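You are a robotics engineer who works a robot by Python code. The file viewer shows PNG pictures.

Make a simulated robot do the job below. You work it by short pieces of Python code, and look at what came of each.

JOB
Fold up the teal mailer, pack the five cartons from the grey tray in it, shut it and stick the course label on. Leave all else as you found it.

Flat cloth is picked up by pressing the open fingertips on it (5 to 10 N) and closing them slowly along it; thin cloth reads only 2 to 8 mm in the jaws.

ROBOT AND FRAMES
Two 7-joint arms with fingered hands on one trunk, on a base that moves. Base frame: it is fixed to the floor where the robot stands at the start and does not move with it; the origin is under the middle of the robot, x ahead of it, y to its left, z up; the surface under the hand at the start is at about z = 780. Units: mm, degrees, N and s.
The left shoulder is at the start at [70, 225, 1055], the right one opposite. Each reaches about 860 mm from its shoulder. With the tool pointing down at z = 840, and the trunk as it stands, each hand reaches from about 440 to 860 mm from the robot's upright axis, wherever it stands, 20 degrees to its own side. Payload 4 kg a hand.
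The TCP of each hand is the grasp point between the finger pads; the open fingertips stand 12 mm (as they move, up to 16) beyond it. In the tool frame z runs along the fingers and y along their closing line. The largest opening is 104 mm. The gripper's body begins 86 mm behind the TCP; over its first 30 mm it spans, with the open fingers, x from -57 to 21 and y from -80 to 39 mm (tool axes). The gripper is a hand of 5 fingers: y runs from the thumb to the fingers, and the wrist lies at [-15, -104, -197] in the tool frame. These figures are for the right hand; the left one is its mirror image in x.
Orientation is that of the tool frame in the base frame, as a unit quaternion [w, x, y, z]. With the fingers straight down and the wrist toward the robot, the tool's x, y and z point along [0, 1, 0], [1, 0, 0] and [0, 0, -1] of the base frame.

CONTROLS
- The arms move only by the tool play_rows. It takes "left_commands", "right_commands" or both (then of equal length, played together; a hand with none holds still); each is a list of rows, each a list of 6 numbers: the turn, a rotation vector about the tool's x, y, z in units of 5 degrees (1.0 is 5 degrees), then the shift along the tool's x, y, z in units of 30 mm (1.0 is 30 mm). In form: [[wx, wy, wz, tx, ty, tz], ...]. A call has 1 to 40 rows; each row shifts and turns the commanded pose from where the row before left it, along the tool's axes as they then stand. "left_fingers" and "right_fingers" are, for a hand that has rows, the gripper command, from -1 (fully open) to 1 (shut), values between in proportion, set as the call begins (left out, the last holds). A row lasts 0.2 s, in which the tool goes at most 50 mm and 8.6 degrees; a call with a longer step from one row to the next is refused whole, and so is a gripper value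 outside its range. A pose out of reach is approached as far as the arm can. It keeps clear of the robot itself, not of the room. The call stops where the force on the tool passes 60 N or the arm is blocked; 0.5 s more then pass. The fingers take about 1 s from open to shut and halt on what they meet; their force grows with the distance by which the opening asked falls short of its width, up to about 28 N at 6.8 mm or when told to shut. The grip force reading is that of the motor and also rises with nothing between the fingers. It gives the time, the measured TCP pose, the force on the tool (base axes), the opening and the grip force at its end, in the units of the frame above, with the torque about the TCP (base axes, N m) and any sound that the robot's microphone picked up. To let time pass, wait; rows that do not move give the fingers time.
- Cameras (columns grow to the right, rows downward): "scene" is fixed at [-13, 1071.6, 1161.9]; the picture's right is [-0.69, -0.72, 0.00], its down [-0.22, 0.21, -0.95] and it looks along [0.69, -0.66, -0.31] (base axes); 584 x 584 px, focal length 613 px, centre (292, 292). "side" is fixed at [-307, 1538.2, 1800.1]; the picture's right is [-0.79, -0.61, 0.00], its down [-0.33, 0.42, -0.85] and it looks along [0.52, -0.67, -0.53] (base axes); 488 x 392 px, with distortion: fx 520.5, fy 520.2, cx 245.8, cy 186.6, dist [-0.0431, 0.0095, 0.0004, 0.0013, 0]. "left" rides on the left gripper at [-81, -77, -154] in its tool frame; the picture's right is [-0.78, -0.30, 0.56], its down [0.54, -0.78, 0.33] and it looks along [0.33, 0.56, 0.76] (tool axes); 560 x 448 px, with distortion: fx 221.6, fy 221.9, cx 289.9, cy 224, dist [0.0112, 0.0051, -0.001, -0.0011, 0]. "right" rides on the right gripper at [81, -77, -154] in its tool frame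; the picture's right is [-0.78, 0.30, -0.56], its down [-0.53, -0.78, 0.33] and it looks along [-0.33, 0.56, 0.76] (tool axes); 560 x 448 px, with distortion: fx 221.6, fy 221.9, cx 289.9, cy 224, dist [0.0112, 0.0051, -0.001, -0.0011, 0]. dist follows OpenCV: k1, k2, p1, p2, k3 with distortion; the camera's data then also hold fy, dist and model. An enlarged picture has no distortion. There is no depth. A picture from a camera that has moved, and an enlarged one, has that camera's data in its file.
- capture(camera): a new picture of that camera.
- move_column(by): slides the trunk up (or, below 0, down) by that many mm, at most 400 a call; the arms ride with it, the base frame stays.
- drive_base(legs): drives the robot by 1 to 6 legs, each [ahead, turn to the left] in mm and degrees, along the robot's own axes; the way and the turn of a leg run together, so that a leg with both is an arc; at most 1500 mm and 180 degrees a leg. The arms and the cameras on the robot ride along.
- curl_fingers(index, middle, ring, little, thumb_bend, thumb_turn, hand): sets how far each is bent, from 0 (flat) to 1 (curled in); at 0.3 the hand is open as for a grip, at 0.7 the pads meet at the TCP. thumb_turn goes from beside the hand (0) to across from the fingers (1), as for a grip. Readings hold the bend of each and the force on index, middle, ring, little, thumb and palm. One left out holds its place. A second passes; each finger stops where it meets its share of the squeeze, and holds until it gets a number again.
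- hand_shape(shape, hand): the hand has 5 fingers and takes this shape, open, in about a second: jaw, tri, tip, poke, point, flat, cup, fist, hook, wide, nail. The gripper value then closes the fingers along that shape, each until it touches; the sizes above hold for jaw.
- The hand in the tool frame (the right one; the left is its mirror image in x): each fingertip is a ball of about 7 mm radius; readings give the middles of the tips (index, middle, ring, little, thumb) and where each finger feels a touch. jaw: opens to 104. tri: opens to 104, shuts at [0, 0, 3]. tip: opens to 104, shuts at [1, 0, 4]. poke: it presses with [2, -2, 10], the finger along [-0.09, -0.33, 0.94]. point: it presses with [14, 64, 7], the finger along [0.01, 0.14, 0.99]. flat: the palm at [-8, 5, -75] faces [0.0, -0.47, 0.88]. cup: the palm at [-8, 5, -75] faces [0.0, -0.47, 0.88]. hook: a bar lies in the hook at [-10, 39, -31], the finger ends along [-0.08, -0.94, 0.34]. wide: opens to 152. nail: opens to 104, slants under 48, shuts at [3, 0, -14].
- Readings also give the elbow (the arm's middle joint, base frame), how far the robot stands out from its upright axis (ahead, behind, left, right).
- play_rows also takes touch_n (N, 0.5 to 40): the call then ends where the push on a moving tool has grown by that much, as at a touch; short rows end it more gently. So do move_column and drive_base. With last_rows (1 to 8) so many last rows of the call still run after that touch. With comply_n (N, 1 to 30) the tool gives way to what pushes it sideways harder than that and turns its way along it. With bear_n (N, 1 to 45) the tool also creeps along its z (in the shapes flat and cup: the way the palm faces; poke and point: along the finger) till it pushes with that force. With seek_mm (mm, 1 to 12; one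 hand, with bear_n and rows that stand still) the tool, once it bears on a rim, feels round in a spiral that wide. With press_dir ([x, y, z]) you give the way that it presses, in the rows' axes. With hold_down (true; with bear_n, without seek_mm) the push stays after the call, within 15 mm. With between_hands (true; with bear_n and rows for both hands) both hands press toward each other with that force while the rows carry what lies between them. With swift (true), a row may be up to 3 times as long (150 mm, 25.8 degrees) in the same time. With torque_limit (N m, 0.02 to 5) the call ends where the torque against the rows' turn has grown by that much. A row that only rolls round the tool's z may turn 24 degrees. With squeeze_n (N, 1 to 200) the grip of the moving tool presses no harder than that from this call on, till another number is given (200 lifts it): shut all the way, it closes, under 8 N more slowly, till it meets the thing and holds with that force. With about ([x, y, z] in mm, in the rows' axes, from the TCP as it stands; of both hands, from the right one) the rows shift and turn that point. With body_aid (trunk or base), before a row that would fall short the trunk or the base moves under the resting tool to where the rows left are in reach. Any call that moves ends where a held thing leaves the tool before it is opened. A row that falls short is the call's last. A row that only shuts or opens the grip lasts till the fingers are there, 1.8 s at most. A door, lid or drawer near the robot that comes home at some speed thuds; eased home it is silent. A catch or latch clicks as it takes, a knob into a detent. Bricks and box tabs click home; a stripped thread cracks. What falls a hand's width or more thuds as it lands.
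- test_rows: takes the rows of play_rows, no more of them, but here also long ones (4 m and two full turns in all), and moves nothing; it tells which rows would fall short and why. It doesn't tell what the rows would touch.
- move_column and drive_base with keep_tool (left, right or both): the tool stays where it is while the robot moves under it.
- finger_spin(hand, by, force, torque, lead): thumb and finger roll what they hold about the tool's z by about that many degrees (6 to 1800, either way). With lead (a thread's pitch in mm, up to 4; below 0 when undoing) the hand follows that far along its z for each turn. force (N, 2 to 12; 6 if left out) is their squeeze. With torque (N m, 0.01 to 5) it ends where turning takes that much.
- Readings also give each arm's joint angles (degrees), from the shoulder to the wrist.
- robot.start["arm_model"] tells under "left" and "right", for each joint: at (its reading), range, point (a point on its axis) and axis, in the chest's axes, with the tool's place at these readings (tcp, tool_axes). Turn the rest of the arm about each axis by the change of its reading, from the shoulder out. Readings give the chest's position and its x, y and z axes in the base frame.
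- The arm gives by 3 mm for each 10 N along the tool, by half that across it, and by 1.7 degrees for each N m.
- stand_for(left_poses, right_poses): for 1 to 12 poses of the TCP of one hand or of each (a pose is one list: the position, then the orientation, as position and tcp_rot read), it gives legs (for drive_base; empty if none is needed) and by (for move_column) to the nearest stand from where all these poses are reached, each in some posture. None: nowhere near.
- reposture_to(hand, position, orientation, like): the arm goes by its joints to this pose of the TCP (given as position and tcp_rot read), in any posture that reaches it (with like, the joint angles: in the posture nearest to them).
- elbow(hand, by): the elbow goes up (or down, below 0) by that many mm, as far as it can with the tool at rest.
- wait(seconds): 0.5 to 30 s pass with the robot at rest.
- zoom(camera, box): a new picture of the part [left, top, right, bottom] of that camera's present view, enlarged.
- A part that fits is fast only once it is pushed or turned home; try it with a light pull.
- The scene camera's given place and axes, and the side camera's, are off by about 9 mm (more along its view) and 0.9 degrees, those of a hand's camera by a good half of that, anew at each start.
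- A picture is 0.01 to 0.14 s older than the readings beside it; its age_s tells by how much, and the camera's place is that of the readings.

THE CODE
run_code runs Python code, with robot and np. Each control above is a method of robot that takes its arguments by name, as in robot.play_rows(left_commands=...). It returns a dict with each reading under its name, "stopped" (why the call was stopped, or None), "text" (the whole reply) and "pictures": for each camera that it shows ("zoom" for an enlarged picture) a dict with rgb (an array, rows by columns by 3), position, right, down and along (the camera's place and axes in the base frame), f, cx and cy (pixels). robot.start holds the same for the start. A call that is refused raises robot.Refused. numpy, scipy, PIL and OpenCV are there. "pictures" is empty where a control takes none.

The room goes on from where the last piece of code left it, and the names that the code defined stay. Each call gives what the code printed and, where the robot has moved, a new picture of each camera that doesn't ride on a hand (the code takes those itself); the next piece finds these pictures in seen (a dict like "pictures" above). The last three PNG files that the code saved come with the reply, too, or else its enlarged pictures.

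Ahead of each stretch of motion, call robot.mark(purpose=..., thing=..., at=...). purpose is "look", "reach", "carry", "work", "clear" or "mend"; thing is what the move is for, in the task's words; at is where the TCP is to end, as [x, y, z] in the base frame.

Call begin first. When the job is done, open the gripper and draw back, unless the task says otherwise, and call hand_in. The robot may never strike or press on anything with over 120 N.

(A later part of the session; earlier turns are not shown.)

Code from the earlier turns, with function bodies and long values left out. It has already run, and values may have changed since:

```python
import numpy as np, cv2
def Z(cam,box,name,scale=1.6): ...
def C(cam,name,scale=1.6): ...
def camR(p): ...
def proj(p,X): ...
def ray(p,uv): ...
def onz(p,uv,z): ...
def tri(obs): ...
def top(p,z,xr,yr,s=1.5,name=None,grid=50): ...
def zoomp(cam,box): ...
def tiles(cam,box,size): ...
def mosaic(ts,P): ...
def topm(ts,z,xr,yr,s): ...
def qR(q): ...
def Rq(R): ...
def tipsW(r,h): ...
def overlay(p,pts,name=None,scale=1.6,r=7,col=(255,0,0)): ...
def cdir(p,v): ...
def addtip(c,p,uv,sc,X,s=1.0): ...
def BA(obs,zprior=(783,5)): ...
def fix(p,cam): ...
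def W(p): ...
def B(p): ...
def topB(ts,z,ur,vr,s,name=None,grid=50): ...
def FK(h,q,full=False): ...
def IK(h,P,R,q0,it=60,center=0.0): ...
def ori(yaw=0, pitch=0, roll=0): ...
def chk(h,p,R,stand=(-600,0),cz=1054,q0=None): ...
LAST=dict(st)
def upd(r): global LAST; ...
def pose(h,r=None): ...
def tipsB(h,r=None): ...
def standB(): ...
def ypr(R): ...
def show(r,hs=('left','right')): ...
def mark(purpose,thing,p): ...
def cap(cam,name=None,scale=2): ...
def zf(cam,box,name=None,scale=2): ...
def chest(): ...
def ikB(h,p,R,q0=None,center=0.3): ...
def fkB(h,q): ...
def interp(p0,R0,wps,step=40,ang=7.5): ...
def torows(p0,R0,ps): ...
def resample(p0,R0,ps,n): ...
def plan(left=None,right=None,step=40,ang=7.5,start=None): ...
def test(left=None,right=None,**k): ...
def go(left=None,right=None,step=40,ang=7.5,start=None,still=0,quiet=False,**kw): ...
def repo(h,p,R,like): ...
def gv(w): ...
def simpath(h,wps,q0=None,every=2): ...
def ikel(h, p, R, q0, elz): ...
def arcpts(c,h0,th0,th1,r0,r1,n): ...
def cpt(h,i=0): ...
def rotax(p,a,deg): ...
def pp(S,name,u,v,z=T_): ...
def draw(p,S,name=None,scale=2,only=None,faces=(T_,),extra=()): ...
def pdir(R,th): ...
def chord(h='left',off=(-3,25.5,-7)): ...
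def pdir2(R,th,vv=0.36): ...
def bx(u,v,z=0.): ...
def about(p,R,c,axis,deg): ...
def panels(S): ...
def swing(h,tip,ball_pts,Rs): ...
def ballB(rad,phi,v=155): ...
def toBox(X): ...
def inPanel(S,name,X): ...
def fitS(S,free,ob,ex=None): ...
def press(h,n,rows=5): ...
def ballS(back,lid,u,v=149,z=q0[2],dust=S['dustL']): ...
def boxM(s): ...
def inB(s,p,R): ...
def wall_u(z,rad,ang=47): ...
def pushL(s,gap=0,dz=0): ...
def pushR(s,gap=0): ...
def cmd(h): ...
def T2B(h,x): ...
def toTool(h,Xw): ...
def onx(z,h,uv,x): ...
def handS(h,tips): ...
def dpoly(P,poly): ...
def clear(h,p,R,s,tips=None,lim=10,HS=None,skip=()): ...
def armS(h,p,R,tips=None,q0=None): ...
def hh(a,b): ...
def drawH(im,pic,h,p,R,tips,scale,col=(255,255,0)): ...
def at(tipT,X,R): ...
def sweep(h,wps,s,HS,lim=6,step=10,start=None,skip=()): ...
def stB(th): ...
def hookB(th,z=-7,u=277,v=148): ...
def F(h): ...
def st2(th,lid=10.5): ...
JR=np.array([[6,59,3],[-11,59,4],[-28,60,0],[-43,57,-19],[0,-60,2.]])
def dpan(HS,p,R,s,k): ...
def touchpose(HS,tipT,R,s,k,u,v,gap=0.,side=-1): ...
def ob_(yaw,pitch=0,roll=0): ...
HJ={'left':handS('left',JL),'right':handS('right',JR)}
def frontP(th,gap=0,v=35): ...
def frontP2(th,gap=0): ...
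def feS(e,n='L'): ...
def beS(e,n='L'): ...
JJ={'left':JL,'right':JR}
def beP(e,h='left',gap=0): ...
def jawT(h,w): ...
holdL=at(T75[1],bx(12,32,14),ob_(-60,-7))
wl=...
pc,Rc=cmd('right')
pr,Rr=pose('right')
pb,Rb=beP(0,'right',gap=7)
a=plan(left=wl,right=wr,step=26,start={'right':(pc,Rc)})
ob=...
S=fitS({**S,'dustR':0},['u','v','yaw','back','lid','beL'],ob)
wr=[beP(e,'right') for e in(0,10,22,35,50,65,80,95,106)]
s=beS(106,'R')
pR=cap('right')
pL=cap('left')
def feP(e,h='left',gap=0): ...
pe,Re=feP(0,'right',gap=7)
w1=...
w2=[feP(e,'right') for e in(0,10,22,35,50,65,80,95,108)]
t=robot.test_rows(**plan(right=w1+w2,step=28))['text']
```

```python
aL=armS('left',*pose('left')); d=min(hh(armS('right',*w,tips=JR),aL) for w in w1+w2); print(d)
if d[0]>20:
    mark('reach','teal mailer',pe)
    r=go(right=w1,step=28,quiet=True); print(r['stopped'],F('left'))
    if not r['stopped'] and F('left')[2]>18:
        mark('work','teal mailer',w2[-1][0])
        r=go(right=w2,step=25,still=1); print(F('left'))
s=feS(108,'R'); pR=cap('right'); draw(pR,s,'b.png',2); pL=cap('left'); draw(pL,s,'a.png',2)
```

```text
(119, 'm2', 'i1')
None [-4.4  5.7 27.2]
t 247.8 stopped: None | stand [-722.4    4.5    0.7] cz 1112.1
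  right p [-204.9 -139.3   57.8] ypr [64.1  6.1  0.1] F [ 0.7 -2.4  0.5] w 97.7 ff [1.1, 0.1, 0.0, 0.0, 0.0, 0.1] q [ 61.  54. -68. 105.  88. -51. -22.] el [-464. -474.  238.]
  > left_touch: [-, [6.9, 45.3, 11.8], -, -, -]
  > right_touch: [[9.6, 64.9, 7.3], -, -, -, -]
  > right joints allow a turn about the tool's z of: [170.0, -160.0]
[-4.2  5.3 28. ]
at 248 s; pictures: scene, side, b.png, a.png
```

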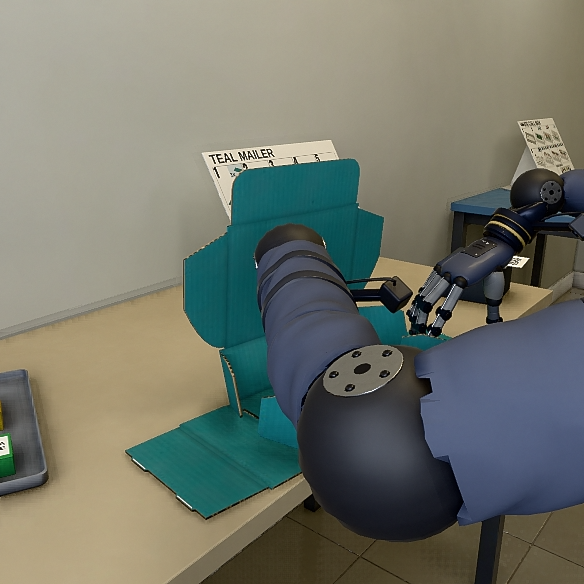

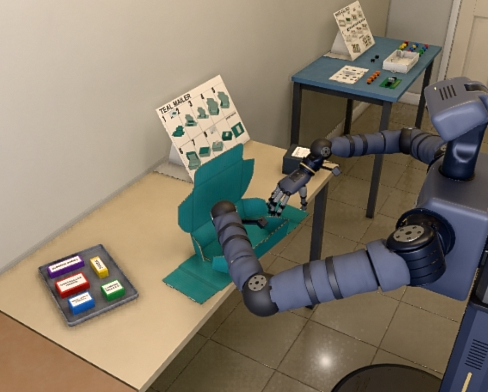

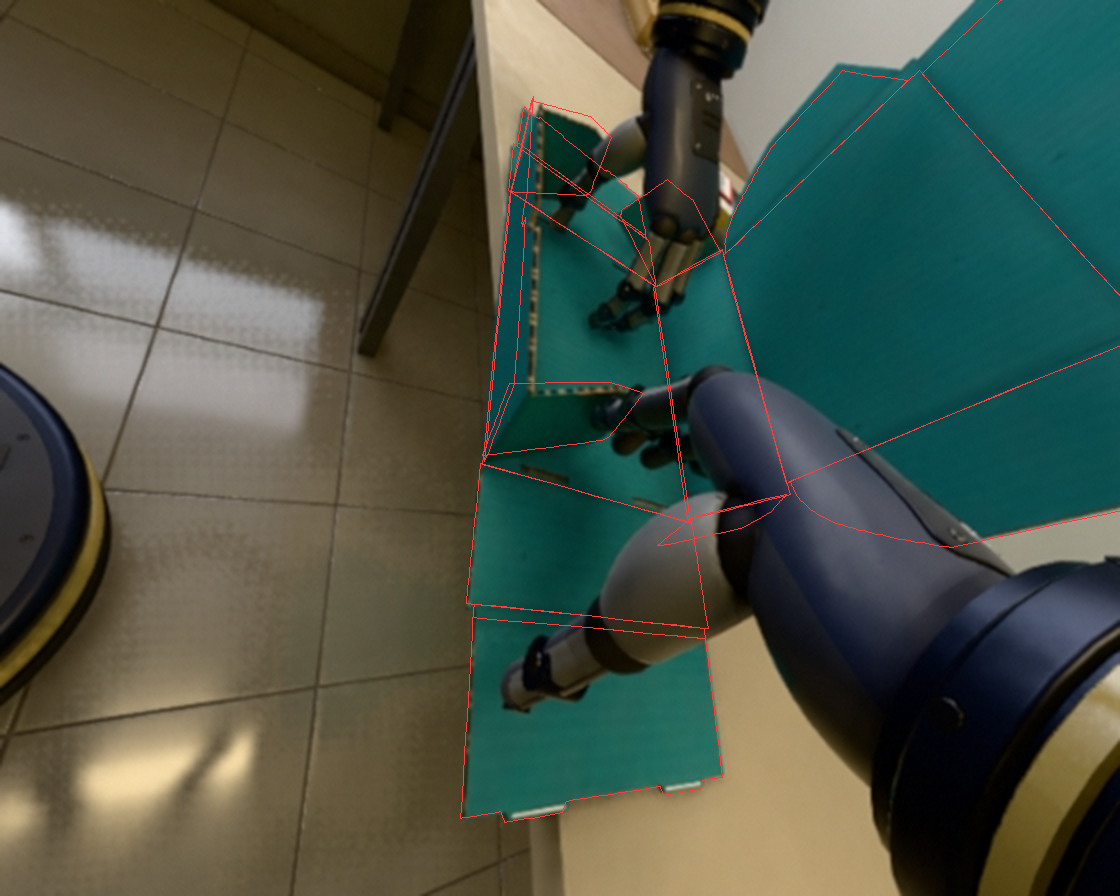

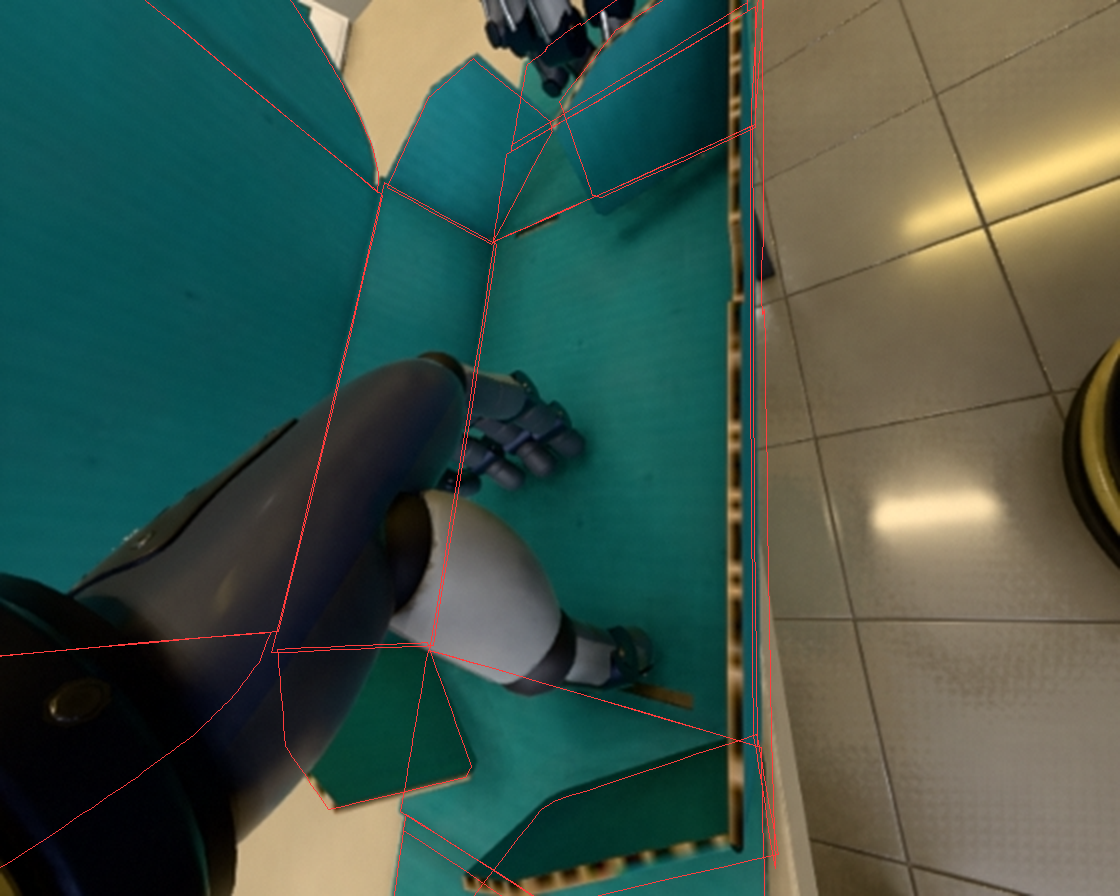

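```python
S.update(feR=60,beR=60,feL=60,beL=61,front=74)
def sideS(a,phi=None,n='R'):
    m=min(1,a/12); e=np.interp(a,[0,28,60,90],[60,60,76,90])
    s={**S,'out'+n:a,'st'+n:6*m,'in'+n:5*m,'fe'+n:e,'be'+n:e}
    if phi is not None:
        st=np.interp(phi,[11,60,120,180],[6,48,85,90]); f=np.clip((phi-40)/45,0,1)
        s.update({'st'+n:st,'in'+n:phi-st,'front':S['front']+(88-S['front'])*f,'back':S['back']+(88-S['back'])*f})
    return s
def side1(a,h='right',gap=0):
    n,sg=('L',1) if h=='left' else ('R',-1)
    R=ob_(-sg*np.interp(a,[0,20,45,70],[52,58,76,90]),np.interp(a,[0,15,35,60,90],[36,30,22,14,10]))
    return touchpose(HJ[h],JJ[h][1],R,sideS(a,None,n),'in'+n,np.interp(a,[0,20,45,80],[-62,-58,-42,-14]),sg*np.interp(a,[0,45,90],[253,252,254]),gap)
q=None
for a in(0,6,12,20,30,45,60,75,90):
    s=sideS(a); p,R=side1(a); q,er,_,pts=ikB('right',p,R,q,center=.05); d,n,x=dpan(HJ['right'],p,R,s,'inR')
    print(a,p.round(),q.round(),round(er,1),n,x.round(),[inPanel(s,'inR',p+R@t).round().astype(int).tolist() for t in JR[:4]],clear('right',p,R,s,HS=HJ['right'],lim=16,skip=[a+'>inR' for a in HJ['right'][0]]))
```

```text
0 [-262. -244.  -75.] [-13.  48. -11. 100. 124. -27. -88.] 0.0 m1 [ -77. -268.   -7.] [[-76, -243, -43], [-62, -253, -44], [-50, -265, -40], [-46, -285, -26]] {'lT>table': 7.6, 'rT>table': 8.2, 'r3>table': 10.6, 'l3>table': 10.7, 'r2>table': 13.7, 'l2>table': 15.0}
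6 [-261. -254.  -52.] [-13.  52.  -9. 103. 119. -29. -79.] 0.0 m1 [ -75. -275.   -8.] [[-75, -244, -39], [-61, -253, -42], [-48, -265, -40], [-43, -286, -30]] {'lT>table': 5.8, 'rT>table': 7.5, 'l3>table': 8.7, 'r3>table': 9.6, 'r2>table': 12.3, 'l2>table': 13.2}
12 [-260. -257.  -22.] [-12.  57.  -8. 107. 114. -30. -69.] 0.0 m1 [ -72. -280.   -5.] [[-74, -245, -30], [-60, -253, -34], [-46, -264, -35], [-41, -287, -28]] {'rT>table': 8.6, 'r3>table': 13.8}
20 [-258. -256.    3.] [ -8.  62. -10. 109. 110. -32. -60.] 0.0 m2 [ -67. -278.   -7.] [[-73, -246, -25], [-58, -253, -30], [-44, -263, -32], [-38, -286, -28]] {}
30 [-246. -255.   31.] [  4.  63. -14. 107. 108. -44. -56.] 0.0 m2 [ -58. -281.   -7.] [[-67, -248, -22], [-52, -252, -27], [-36, -261, -29], [-27, -283, -27]] {}
45 [-226. -241.   70.] [ 24.  59. -23. 101. 106. -62. -54.] 0.0 m2 [ -45. -278.   -8.] [[-59, -251, -17], [-42, -252, -20], [-26, -258, -22], [-13, -279, -22]] {}
60 [-203. -218.  100.] [ 40.  52. -31.  95. 103. -74. -52.] 0.0 m2 [ -31. -274.   -8.] [[-47, -253, -13], [-30, -253, -15], [-13, -257, -15], [1, -277, -18]] {}
75 [-181. -188.  117.] [ 50.  46. -36.  89. 101. -80. -53.] 0.0 m2 [ -19. -269.   -8.] [[-35, -254, -11], [-18, -253, -11], [-1, -257, -10], [14, -276, -16]] {}
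90 [-172. -152.  124.] [ 55.  42. -41.  88.  98. -79. -48.] 0.0 m2 [ -15. -270.   -8.] [[-31, -255, -8], [-14, -254, -7], [3, -258, -8], [18, -275, -17]] {}
at 248 s; pictures: none, as the robot has not moved
```

```python
def side1(a,h='right',gap=0):
    n,sg=('L',1) if h=='left' else ('R',-1)
    R=ob_(-sg*np.interp(a,[0,20,60],[78,80,90]),np.interp(a,[0,15,35,60,90],[38,34,24,14,10]))
    return touchpose(HJ[h],JJ[h][1],R,sideS(a,None,n),'in'+n,np.interp(a,[0,10,25,45,80],[-70,-70,-58,-42,-14]),sg*np.interp(a,[0,25,45,90],[258,258,256,254]),gap)
q=None
for a in(0,6,12,20,30,45,60,75,90):
    s=sideS(a); p,R=side1(a); q,er,_,pts=ikB('right',p,R,q,center=.05); d,n,x=dpan(HJ['right'],p,R,s,'inR')
    print(a,p.round(),q.round(),round(er,1),n,x.round(),[inPanel(s,'inR',p+R@t).round().astype(int).tolist() for t in JR[:4]],clear('right',p,R,s,HS=HJ['right'],lim=16,skip=[a+'>inR' for a in HJ['right'][0]]))
ps,Rs=side1(0,gap=5)
w1=[feP(90,'right'),at(JR[1],bx(-50,-185,52),ob_(72,10)),at(JR[1],bx(-78,-255,38),ob_(76,24)),at(JR[1],bx(-80,-294,12),ob_(78,34)),at(JR[1],bx(-76,-292,-16),Rs),at(JR[1],bx(-72,-278,-28),Rs),(ps,Rs)]
sweep('right',w1[2:],S,HJ['right'],lim=12,start=w1[1])
print(robot.test_rows(**plan(right=w1+[side1(a) for a in(10,20,30,45,60,75,90)],step=300,ang=60))['text'])
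```

```text
0 [-254. -263.  -73.] [  13.   55.  -34.   76.  145.  -59. -107.] 0.0 m1 [ -77. -280.   -5.] [[-87, -255, -39], [-70, -258, -40], [-54, -263, -36], [-42, -280, -23]] {'lT>table': 2.9, 'l3>table': 4.3, 'l2>table': 6.1, 'l1>table': 10.3, 'rT>table': 12.2, 'r3>table': 13.5, 'r2>table': 14.9}
6 [-254. -269.  -42.] [ 10.  56. -26.  82. 137. -60. -99.] 0.0 m2 [ -76. -281.   -3.] [[-87, -255, -29], [-70, -258, -30], [-54, -264, -28], [-42, -282, -18]] {'lT>table': 5.3, 'l3>table': 8.6, 'rT>table': 12.7, 'l2>table': 13.4, 'r3>table': 13.9}
12 [-252. -270.  -15.] [  9.  56. -20.  86. 132. -62. -91.] 0.0 m2 [ -73. -279.   -5.] [[-85, -256, -23], [-68, -258, -24], [-52, -264, -23], [-40, -284, -16]] {}
20 [-245. -268.    9.] [ 11.  57. -18.  89. 125. -63. -83.] 0.0 m2 [ -65. -275.   -8.] [[-79, -256, -20], [-62, -258, -22], [-45, -264, -21], [-33, -284, -16]] {}
30 [-235. -263.   36.] [ 19.  57. -20.  91. 119. -67. -75.] 0.0 m2 [ -57. -282.   -6.] [[-71, -257, -20], [-54, -258, -21], [-37, -262, -20], [-24, -283, -17]] {}
45 [-217. -246.   73.] [ 32.  55. -26.  91. 111. -73. -65.] 0.0 m2 [ -44. -276.   -8.] [[-59, -256, -17], [-42, -256, -18], [-25, -260, -17], [-11, -280, -16]] {}
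60 [-197. -221.  103.] [ 44.  51. -33.  90. 105. -79. -58.] 0.0 m2 [ -31. -277.   -8.] [[-47, -256, -15], [-30, -255, -15], [-13, -259, -13], [2, -278, -15]] {}
75 [-181. -188.  119.] [ 51.  46. -38.  89. 102. -80. -53.] 0.0 m2 [ -19. -270.   -8.] [[-35, -256, -11], [-18, -255, -11], [-1, -259, -10], [14, -277, -16]] {}
90 [-172. -152.  124.] [ 55.  42. -42.  88.  98. -79. -48.] 0.0 m2 [ -15. -270.   -8.] [[-31, -255, -8], [-14, -254, -7], [3, -258, -8], [18, -275, -17]] {}
right sweep {'m2>inR': (2.3, '23/23'), 'm1>inR': (2.3, '23/23'), 'lT>table': (2.9, '23/23'), 'l3>table': (4.3, '23/23'), 'l2>table': (6.1, '23/23'), 'r2>inR': (8.1, '23/23'), 'r1>inR': (8.1, '23/23'), 'm3>inR': (8.6, '20/23'), 'r3>inR': (10.1, '21/23'), 'l1>table': (10.3, '23/23')}
every row is in reach
right fingertips at the last pose, as now bent (base frame): [[442.0, 405.0, 912.0], [458.0, 402.0, 909.0], [475.0, 402.0, 914.0], [490.0, 397.0, 933.0], [446.0, 285.0, 891.0]]
at 248 s; pictures: scene, side
```

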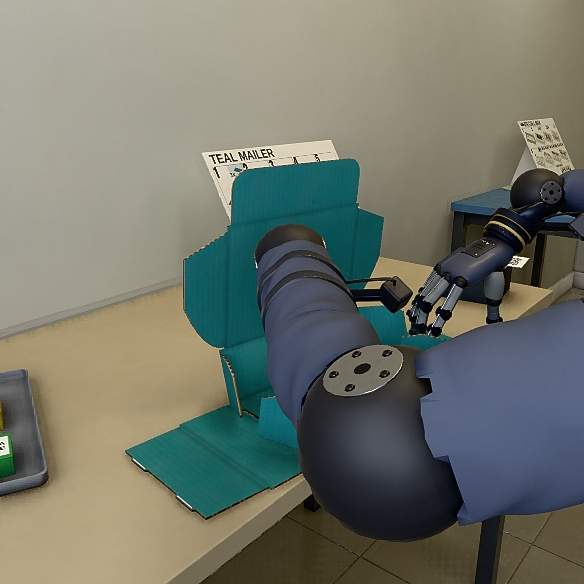

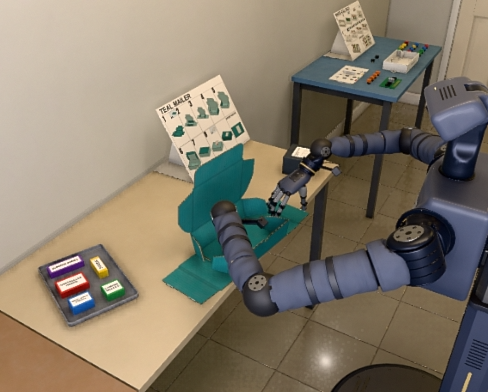

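```python
def side1(a,h='right',gap=0):
    n,sg=('L',1) if h=='left' else ('R',-1)
    R=ob_(-sg*np.interp(a,[0,20,60],[77,80,90]),np.interp(a,[0,15,35,60,90],[40,37,26,15,10]))
    return touchpose(HJ[h],JJ[h][1],R,sideS(a,None,n),'in'+n,np.interp(a,[0,10,25,45,80],[-74,-73,-60,-42,-14]),sg*np.interp(a,[0,25,45,90],[259,257,255,253]),gap)
ps,Rs=side1(0,gap=5)
w1=[feP(90,'right'),at(JR[1],bx(-50,-185,52),ob_(72,10)),at(JR[1],bx(-80,-257,38),ob_(76,24)),at(JR[1],bx(-84,-296,12),ob_(77,35)),at(JR[1],bx(-80,-296,-18),Rs),at(JR[1],bx(-76,-282,-36),Rs),(ps,Rs)]
sweep('right',w1[2:],S,HJ['right'],lim=9,start=w1[1])
t=robot.test_rows(**plan(right=w1,step=28))['text']; print(t[:60])
if t.startswith('every'):
    mark('reach','teal mailer',ps)
    r=go(right=w1,step=28); print(F('left'))
    pR=cap('right'); draw(pR,S,'b.png',2); pL=cap('left'); draw(pL,S,'a.png',2); draw(zf('side',[230,170,350,290]),S,'c.png',2)
```

```text
right sweep {'m2>inR': (5.0, '25/25'), 'm1>inR': (5.0, '25/25'), 'lT>table': (7.6, '25/25')}
every row is in reach
right fingertips at the last pose, as 
t 251.2 stopped: None | stand [-722.4    4.5    0.7] cz 1115.3
  right p [-256.5 -263.8  -78.1] ypr [69.  40.  -0.4] F [0.4 0.5 0.9] w 96.8 ff [0.0, 0.0, 0.0, 0.0, 0.1, 0.0] q [  10.   53.  -29.   75.  143.  -60. -109.] el [-601. -473.  134.]
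  > left_touch: [[-9.8, 48.3, 11.1], [6.8, 45.1, 11.8], -, -, -]
  > right joints allow a turn about the tool's z of: [80.0, -100.0]
[-3.8  5.2 27.8]
at 254 s; pictures: scene, side, b.png, a.png, c.png
```

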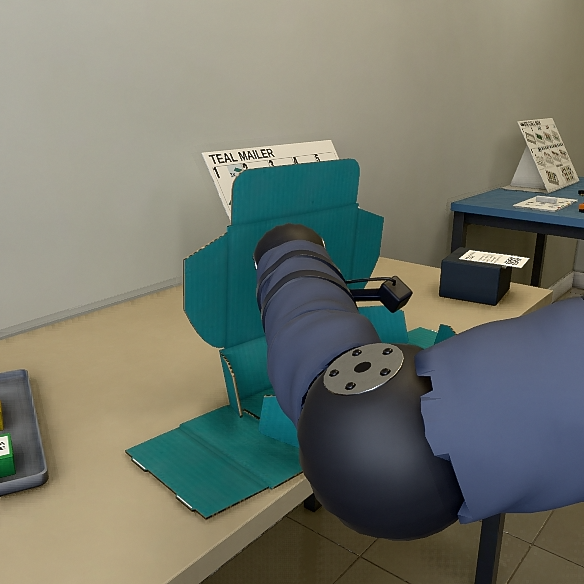

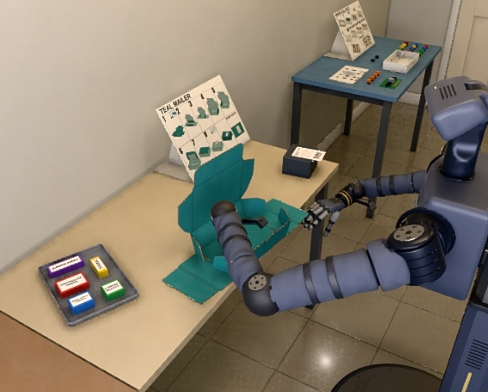

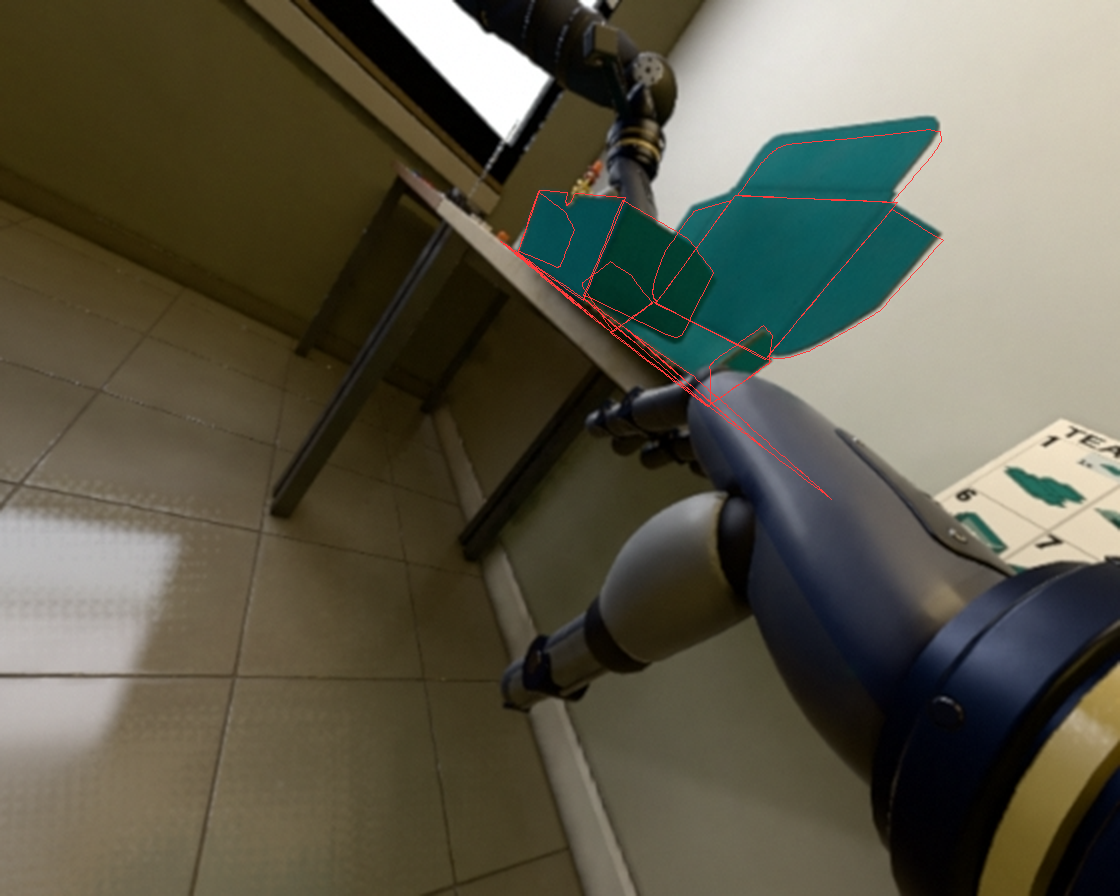

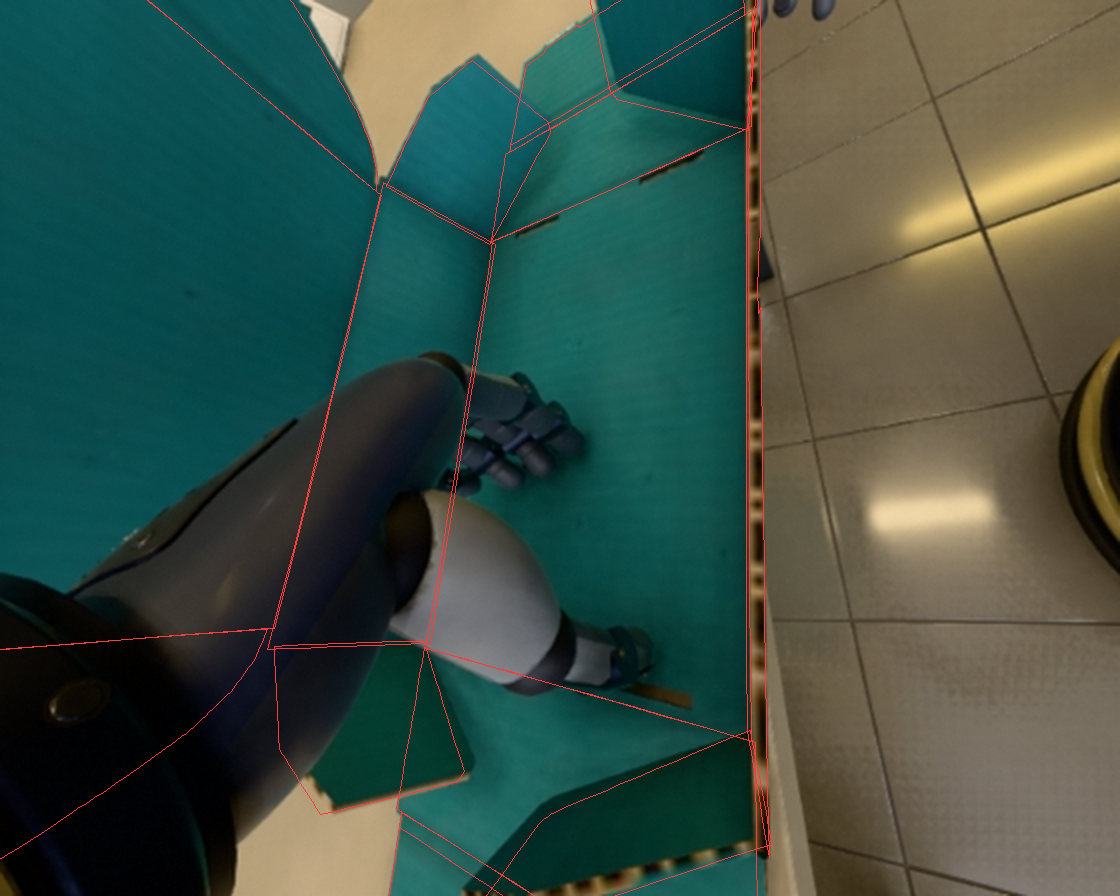

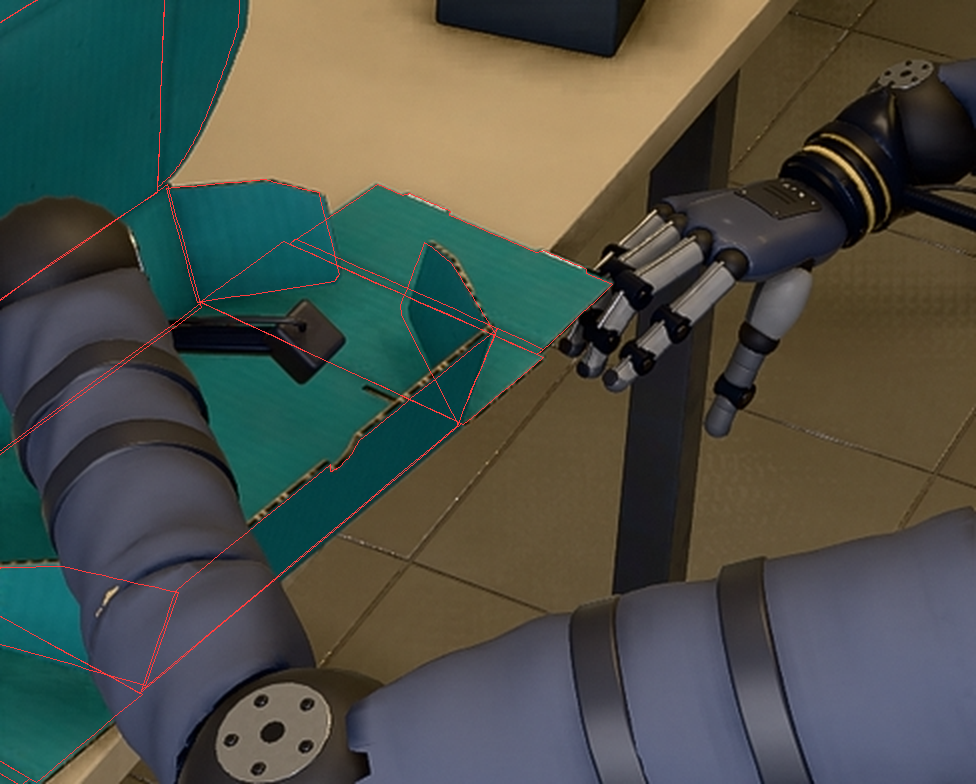

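```python
wr=[side1(a) for a in(0,4,8,12,17,23,30,37,45)]
sh=boxM(S)[:3,0]*3
wr=[(p+sh,R) for p,R in wr]
mark('work','teal mailer',side1(90)[0])
r=go(right=wr,step=22,still=1); print(F('left'))
s=sideS(45); pR=cap('right'); draw(pR,s,'b.png',2); pL=cap('left'); draw(pL,s,'a.png',2); draw(zf('side',[230,150,350,270]),s,'c.png',2)
```

```text
t 257.9 stopped: None | stand [-722.4    4.5    0.7] cz 1115.5
  right p [-212.4 -245.9   71.9] ypr [78.1 21.9 -0. ] F [-0.4 -1.6 -0.2] w 97.0 ff [0.0, 1.3, 0.0, 0.0, 0.1, 0.1] q [ 38.  60. -40.  90. 121. -66. -71.] el [-531. -500.  212.]
  > left_touch: [[-9.9, 47.6, 11.5], [7.2, 45.4, 12.2], -, -, -]
  > right_touch: [-, [-11.8, 72.7, -18.6], -, -, -]
  > right joints allow a turn about the tool's z of: [50.0, -120.0]
[-5.3  6.  27.9]
at 261 s; pictures: scene, side, b.png, a.png, c.png
```

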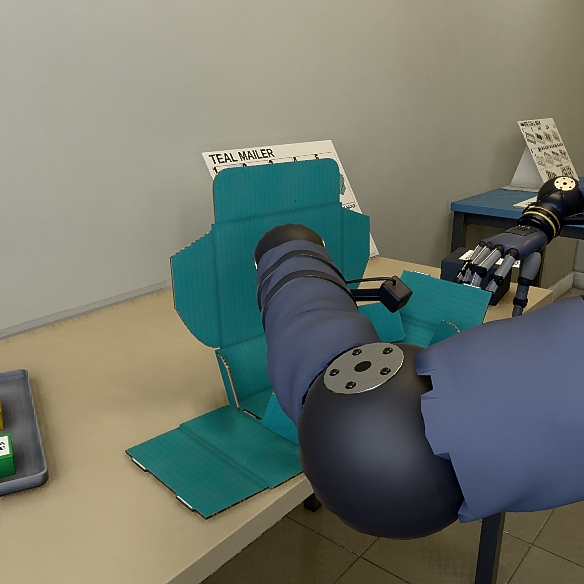

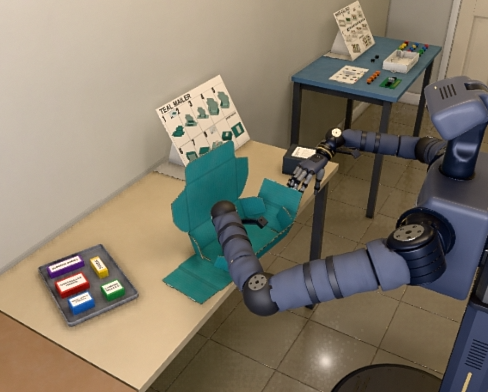

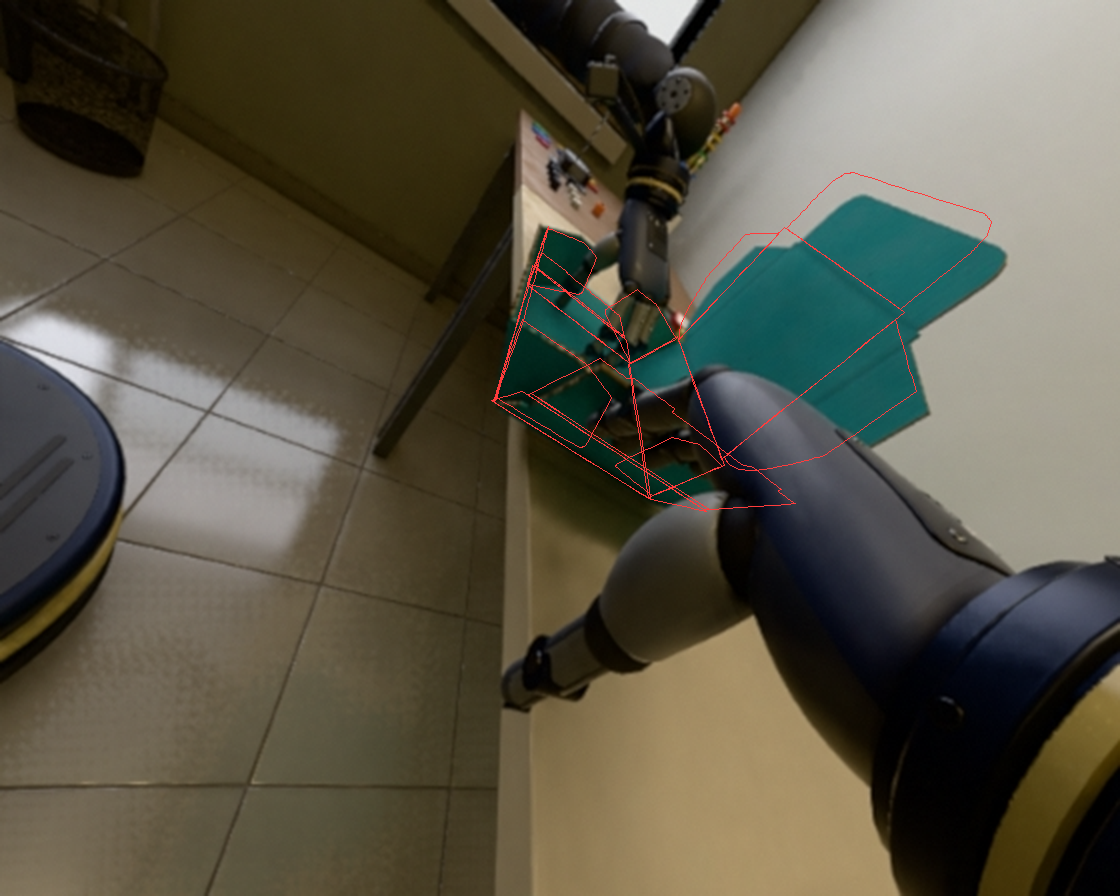

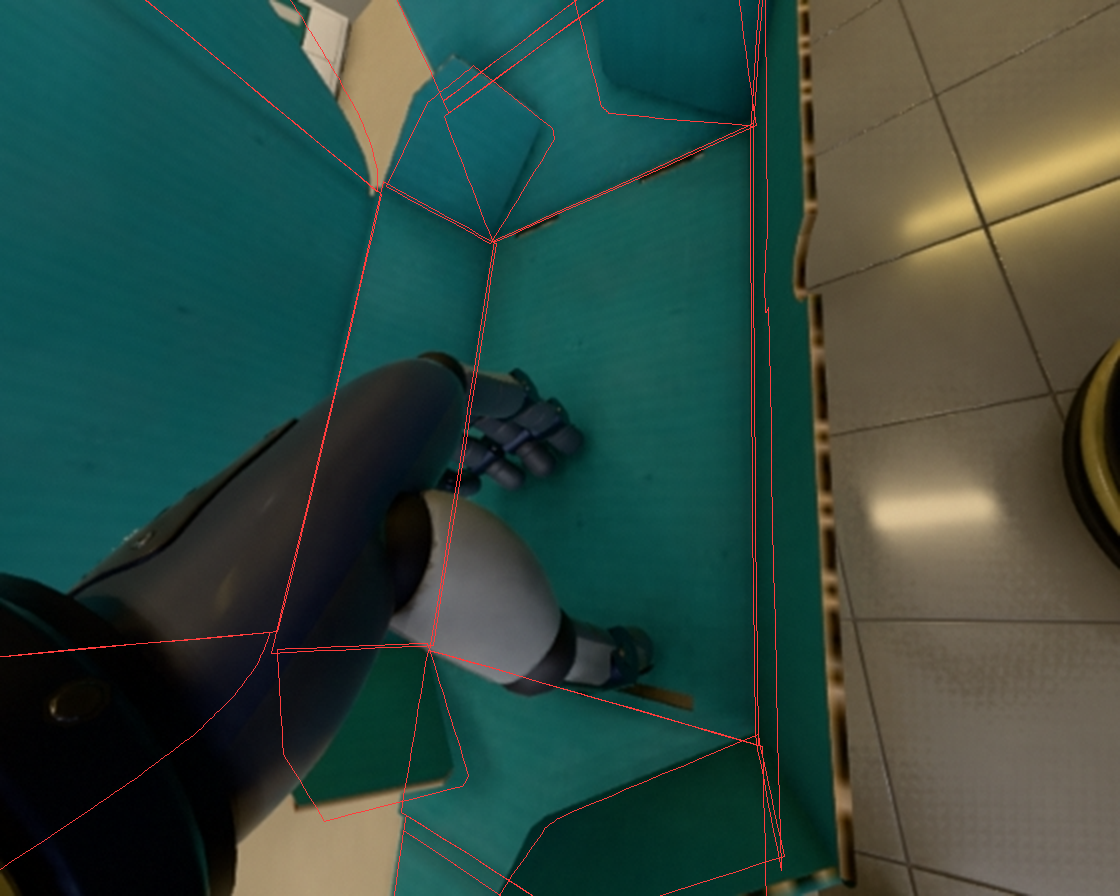

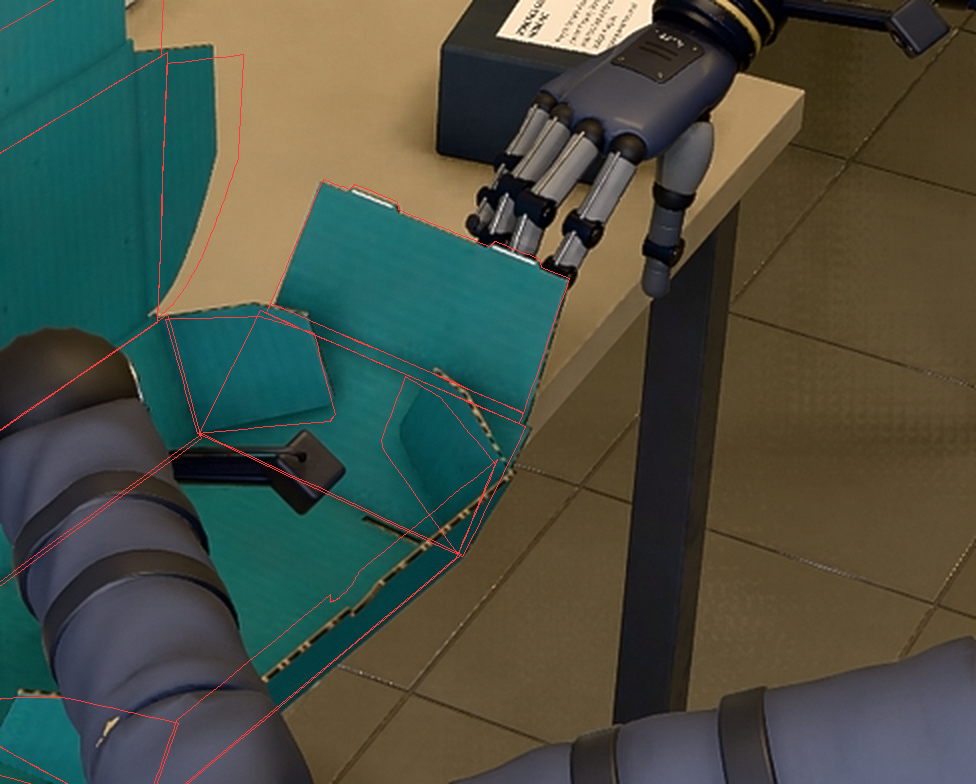

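```python
zs=zf('side',[230,150,350,270])
ob=[(zs,2,(323,182),'inR',75.5,-273),(zs,2,(568,281),'inR',-75.5,-273),(zs,2,(525,428),'outR',-82.7,-197),(zs,2,(434,370),'feR',-134.5,-200),(zs,2,(511,476),'front',-152.5,-123),(zs,2,(307,314),'beR',134.2,-200),(zs,2,(213,46),'dustR',283,-176.5),
(pL,2,(456,57),'beR',134.2,-200),(pL,2,(541,120),'beR',85.5,-199),(pL,2,(604,76),'feR',-86,-199),(pL,2,(808,296),'front',-152.5,11),(pR,2,(929,412),'dustR',283,-176.5),(pL,2,(294,805),'beL',134.2,200)]
s=fitS({**sideS(45),'front':62,'back':66},['front','back','lid','outR','inR','feR','beR','beL'],ob)
draw(pL,s,'a.png',2); draw(zs,s,'c.png',2)
```

```text
{'front': 65.83, 'back': 65.49, 'lid': 21.08, 'outR': 43.21, 'inR': 8.94, 'feR': 63.77, 'beR': 62.17, 'beL': 64.68} res [0.8 0.6 1.2 0.3 2.1 0.8 0.7 1.1 0.7 2.8 2.6 0.6 1.8] []
at 263 s; pictures: a.png, c.png
```

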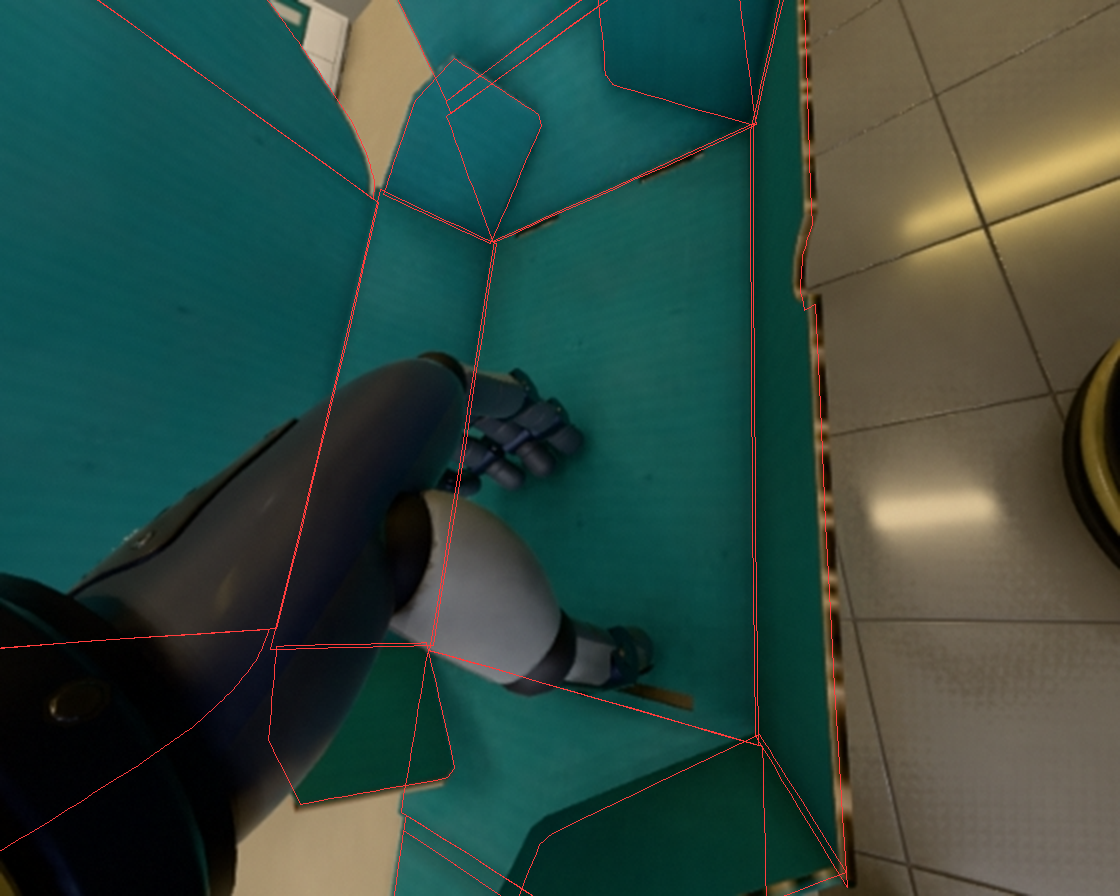

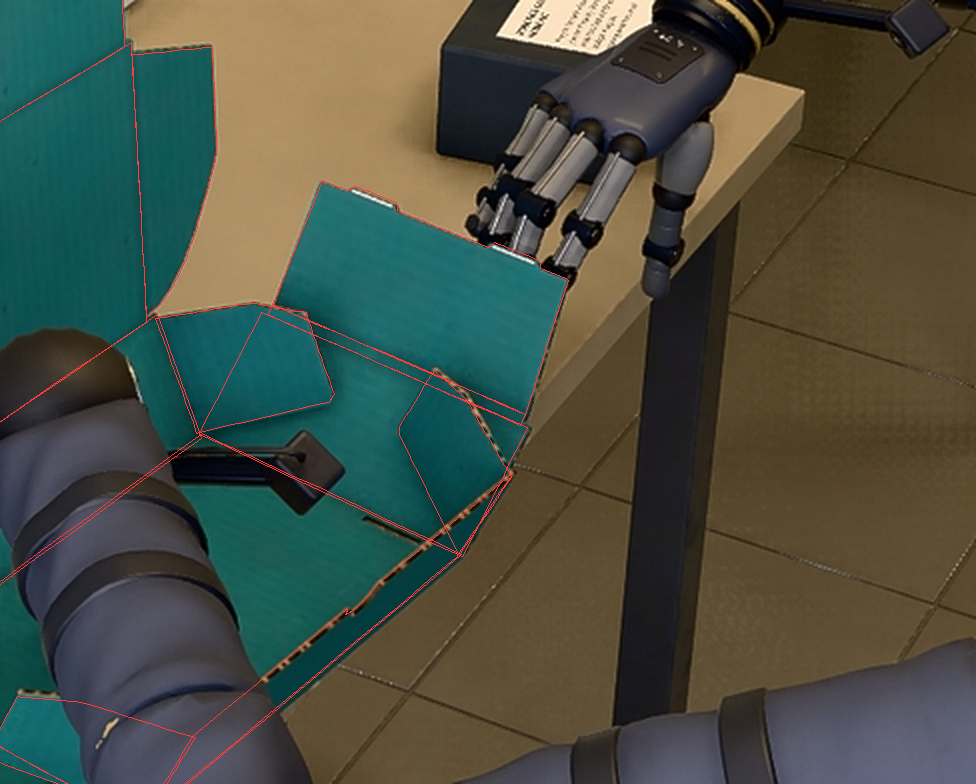

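```python
def sideS(a,phi=None,n='R'):
    m=min(1,a/12); e=np.interp(a,[0,40,60,90],[62,62,74,90])
    s={**S,'out'+n:a,'st'+n:7.5*m,'in'+n:6.5*m,'fe'+n:e,'be'+n:e}
    if phi is not None:
        st=np.interp(phi,[14,60,120,180],[7.5,48,85,90]); f=np.clip((phi-40)/45,0,1)
        s.update({'st'+n:st,'in'+n:phi-st,'front':S['front']+(88-S['front'])*f,'back':S['back']+(88-S['back'])*f})
    return s
def side1b(a,h='right',gap=0):
    n,sg=('L',1) if h=='left' else ('R',-1)
    R=ob_(-sg*np.interp(a,[43,65],[86,90]),np.interp(a,[43,60,90],[22,21,16]))
    return touchpose(HJ[h],JJ[h][1],R,sideS(a,None,n),'in'+n,np.interp(a,[43,80],[-39,-14]),sg*np.interp(a,[43,62,90],[255,245,243]),gap)
S.update(front=66,back=66,lid=21)
A=(49,55,62,69,76,83,89)
wr=[side1b(a) for a in A]
for a,w in zip(A,wr): print(a,w[0].round(),dpan(HJ['right'],*w,sideS(a),'inR')[1:],clear('right',*w,sideS(a),HS=HJ['right'],lim=12,skip=[a+'>inR' for a in HJ['right'][0]]))
mark('work','teal mailer',wr[-1][0])
r=go(right=wr,step=22,still=1); print(F('left'))
s=sideS(89); pR=cap('right'); draw(pR,s,'b.png',2); pL=cap('left'); draw(pL,s,'a.png',2); zs=zf('side',[215,150,335,270]); draw(zs,s,'c.png',2)
```

```text
49 [-207. -234.   78.] ('m2', array([ -36.5, -273. ,   -7.8])) {}
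55 [-200. -222.   85.] ('m2', array([ -31.8, -263.7,   -7.5])) {}
62 [-192. -208.   91.] ('m2', array([ -27.1, -260.6,   -7.5])) {}
69 [-185. -194.   98.] ('m2', array([ -22.3, -260.3,   -7.5])) {}
76 [-178. -179.  103.] ('m2', array([ -17.6, -260. ,   -7.5])) {}
83 [-173. -165.  106.] ('mT', array([ -14. , -243.5,   -7. ])) {}
89 [-172. -153.  107.] ('mT', array([ -14. , -243.1,   -7. ])) {}
t 265.5 stopped: None | stand [-722.4    4.5    0.7] cz 1114.7
  right p [-172.2 -152.5  105.9] ypr [82.3 15.9  0.1] F [ 0.2 -1.3  0.6] w 96.8 ff [0.6, 0.8, 0.1, 0.0, 0.1, 0.1] q [ 55.  47. -49.  87. 108. -69. -56.] el [-449. -446.  209.]
  > left_touch: [[-9.2, 49.4, 10.9], [6.8, 44.8, 12.7], -, -, -]
  > right_touch: [[10.3, 64.7, 6.9], [-9.4, 65.2, 6.3], -, -, -]
  > right joints allow a turn about the tool's z of: [200.0, -130.0]
[-3.3  5.5 28.1]
at 266 s; pictures: scene, side, b.png, a.png, c.png
```

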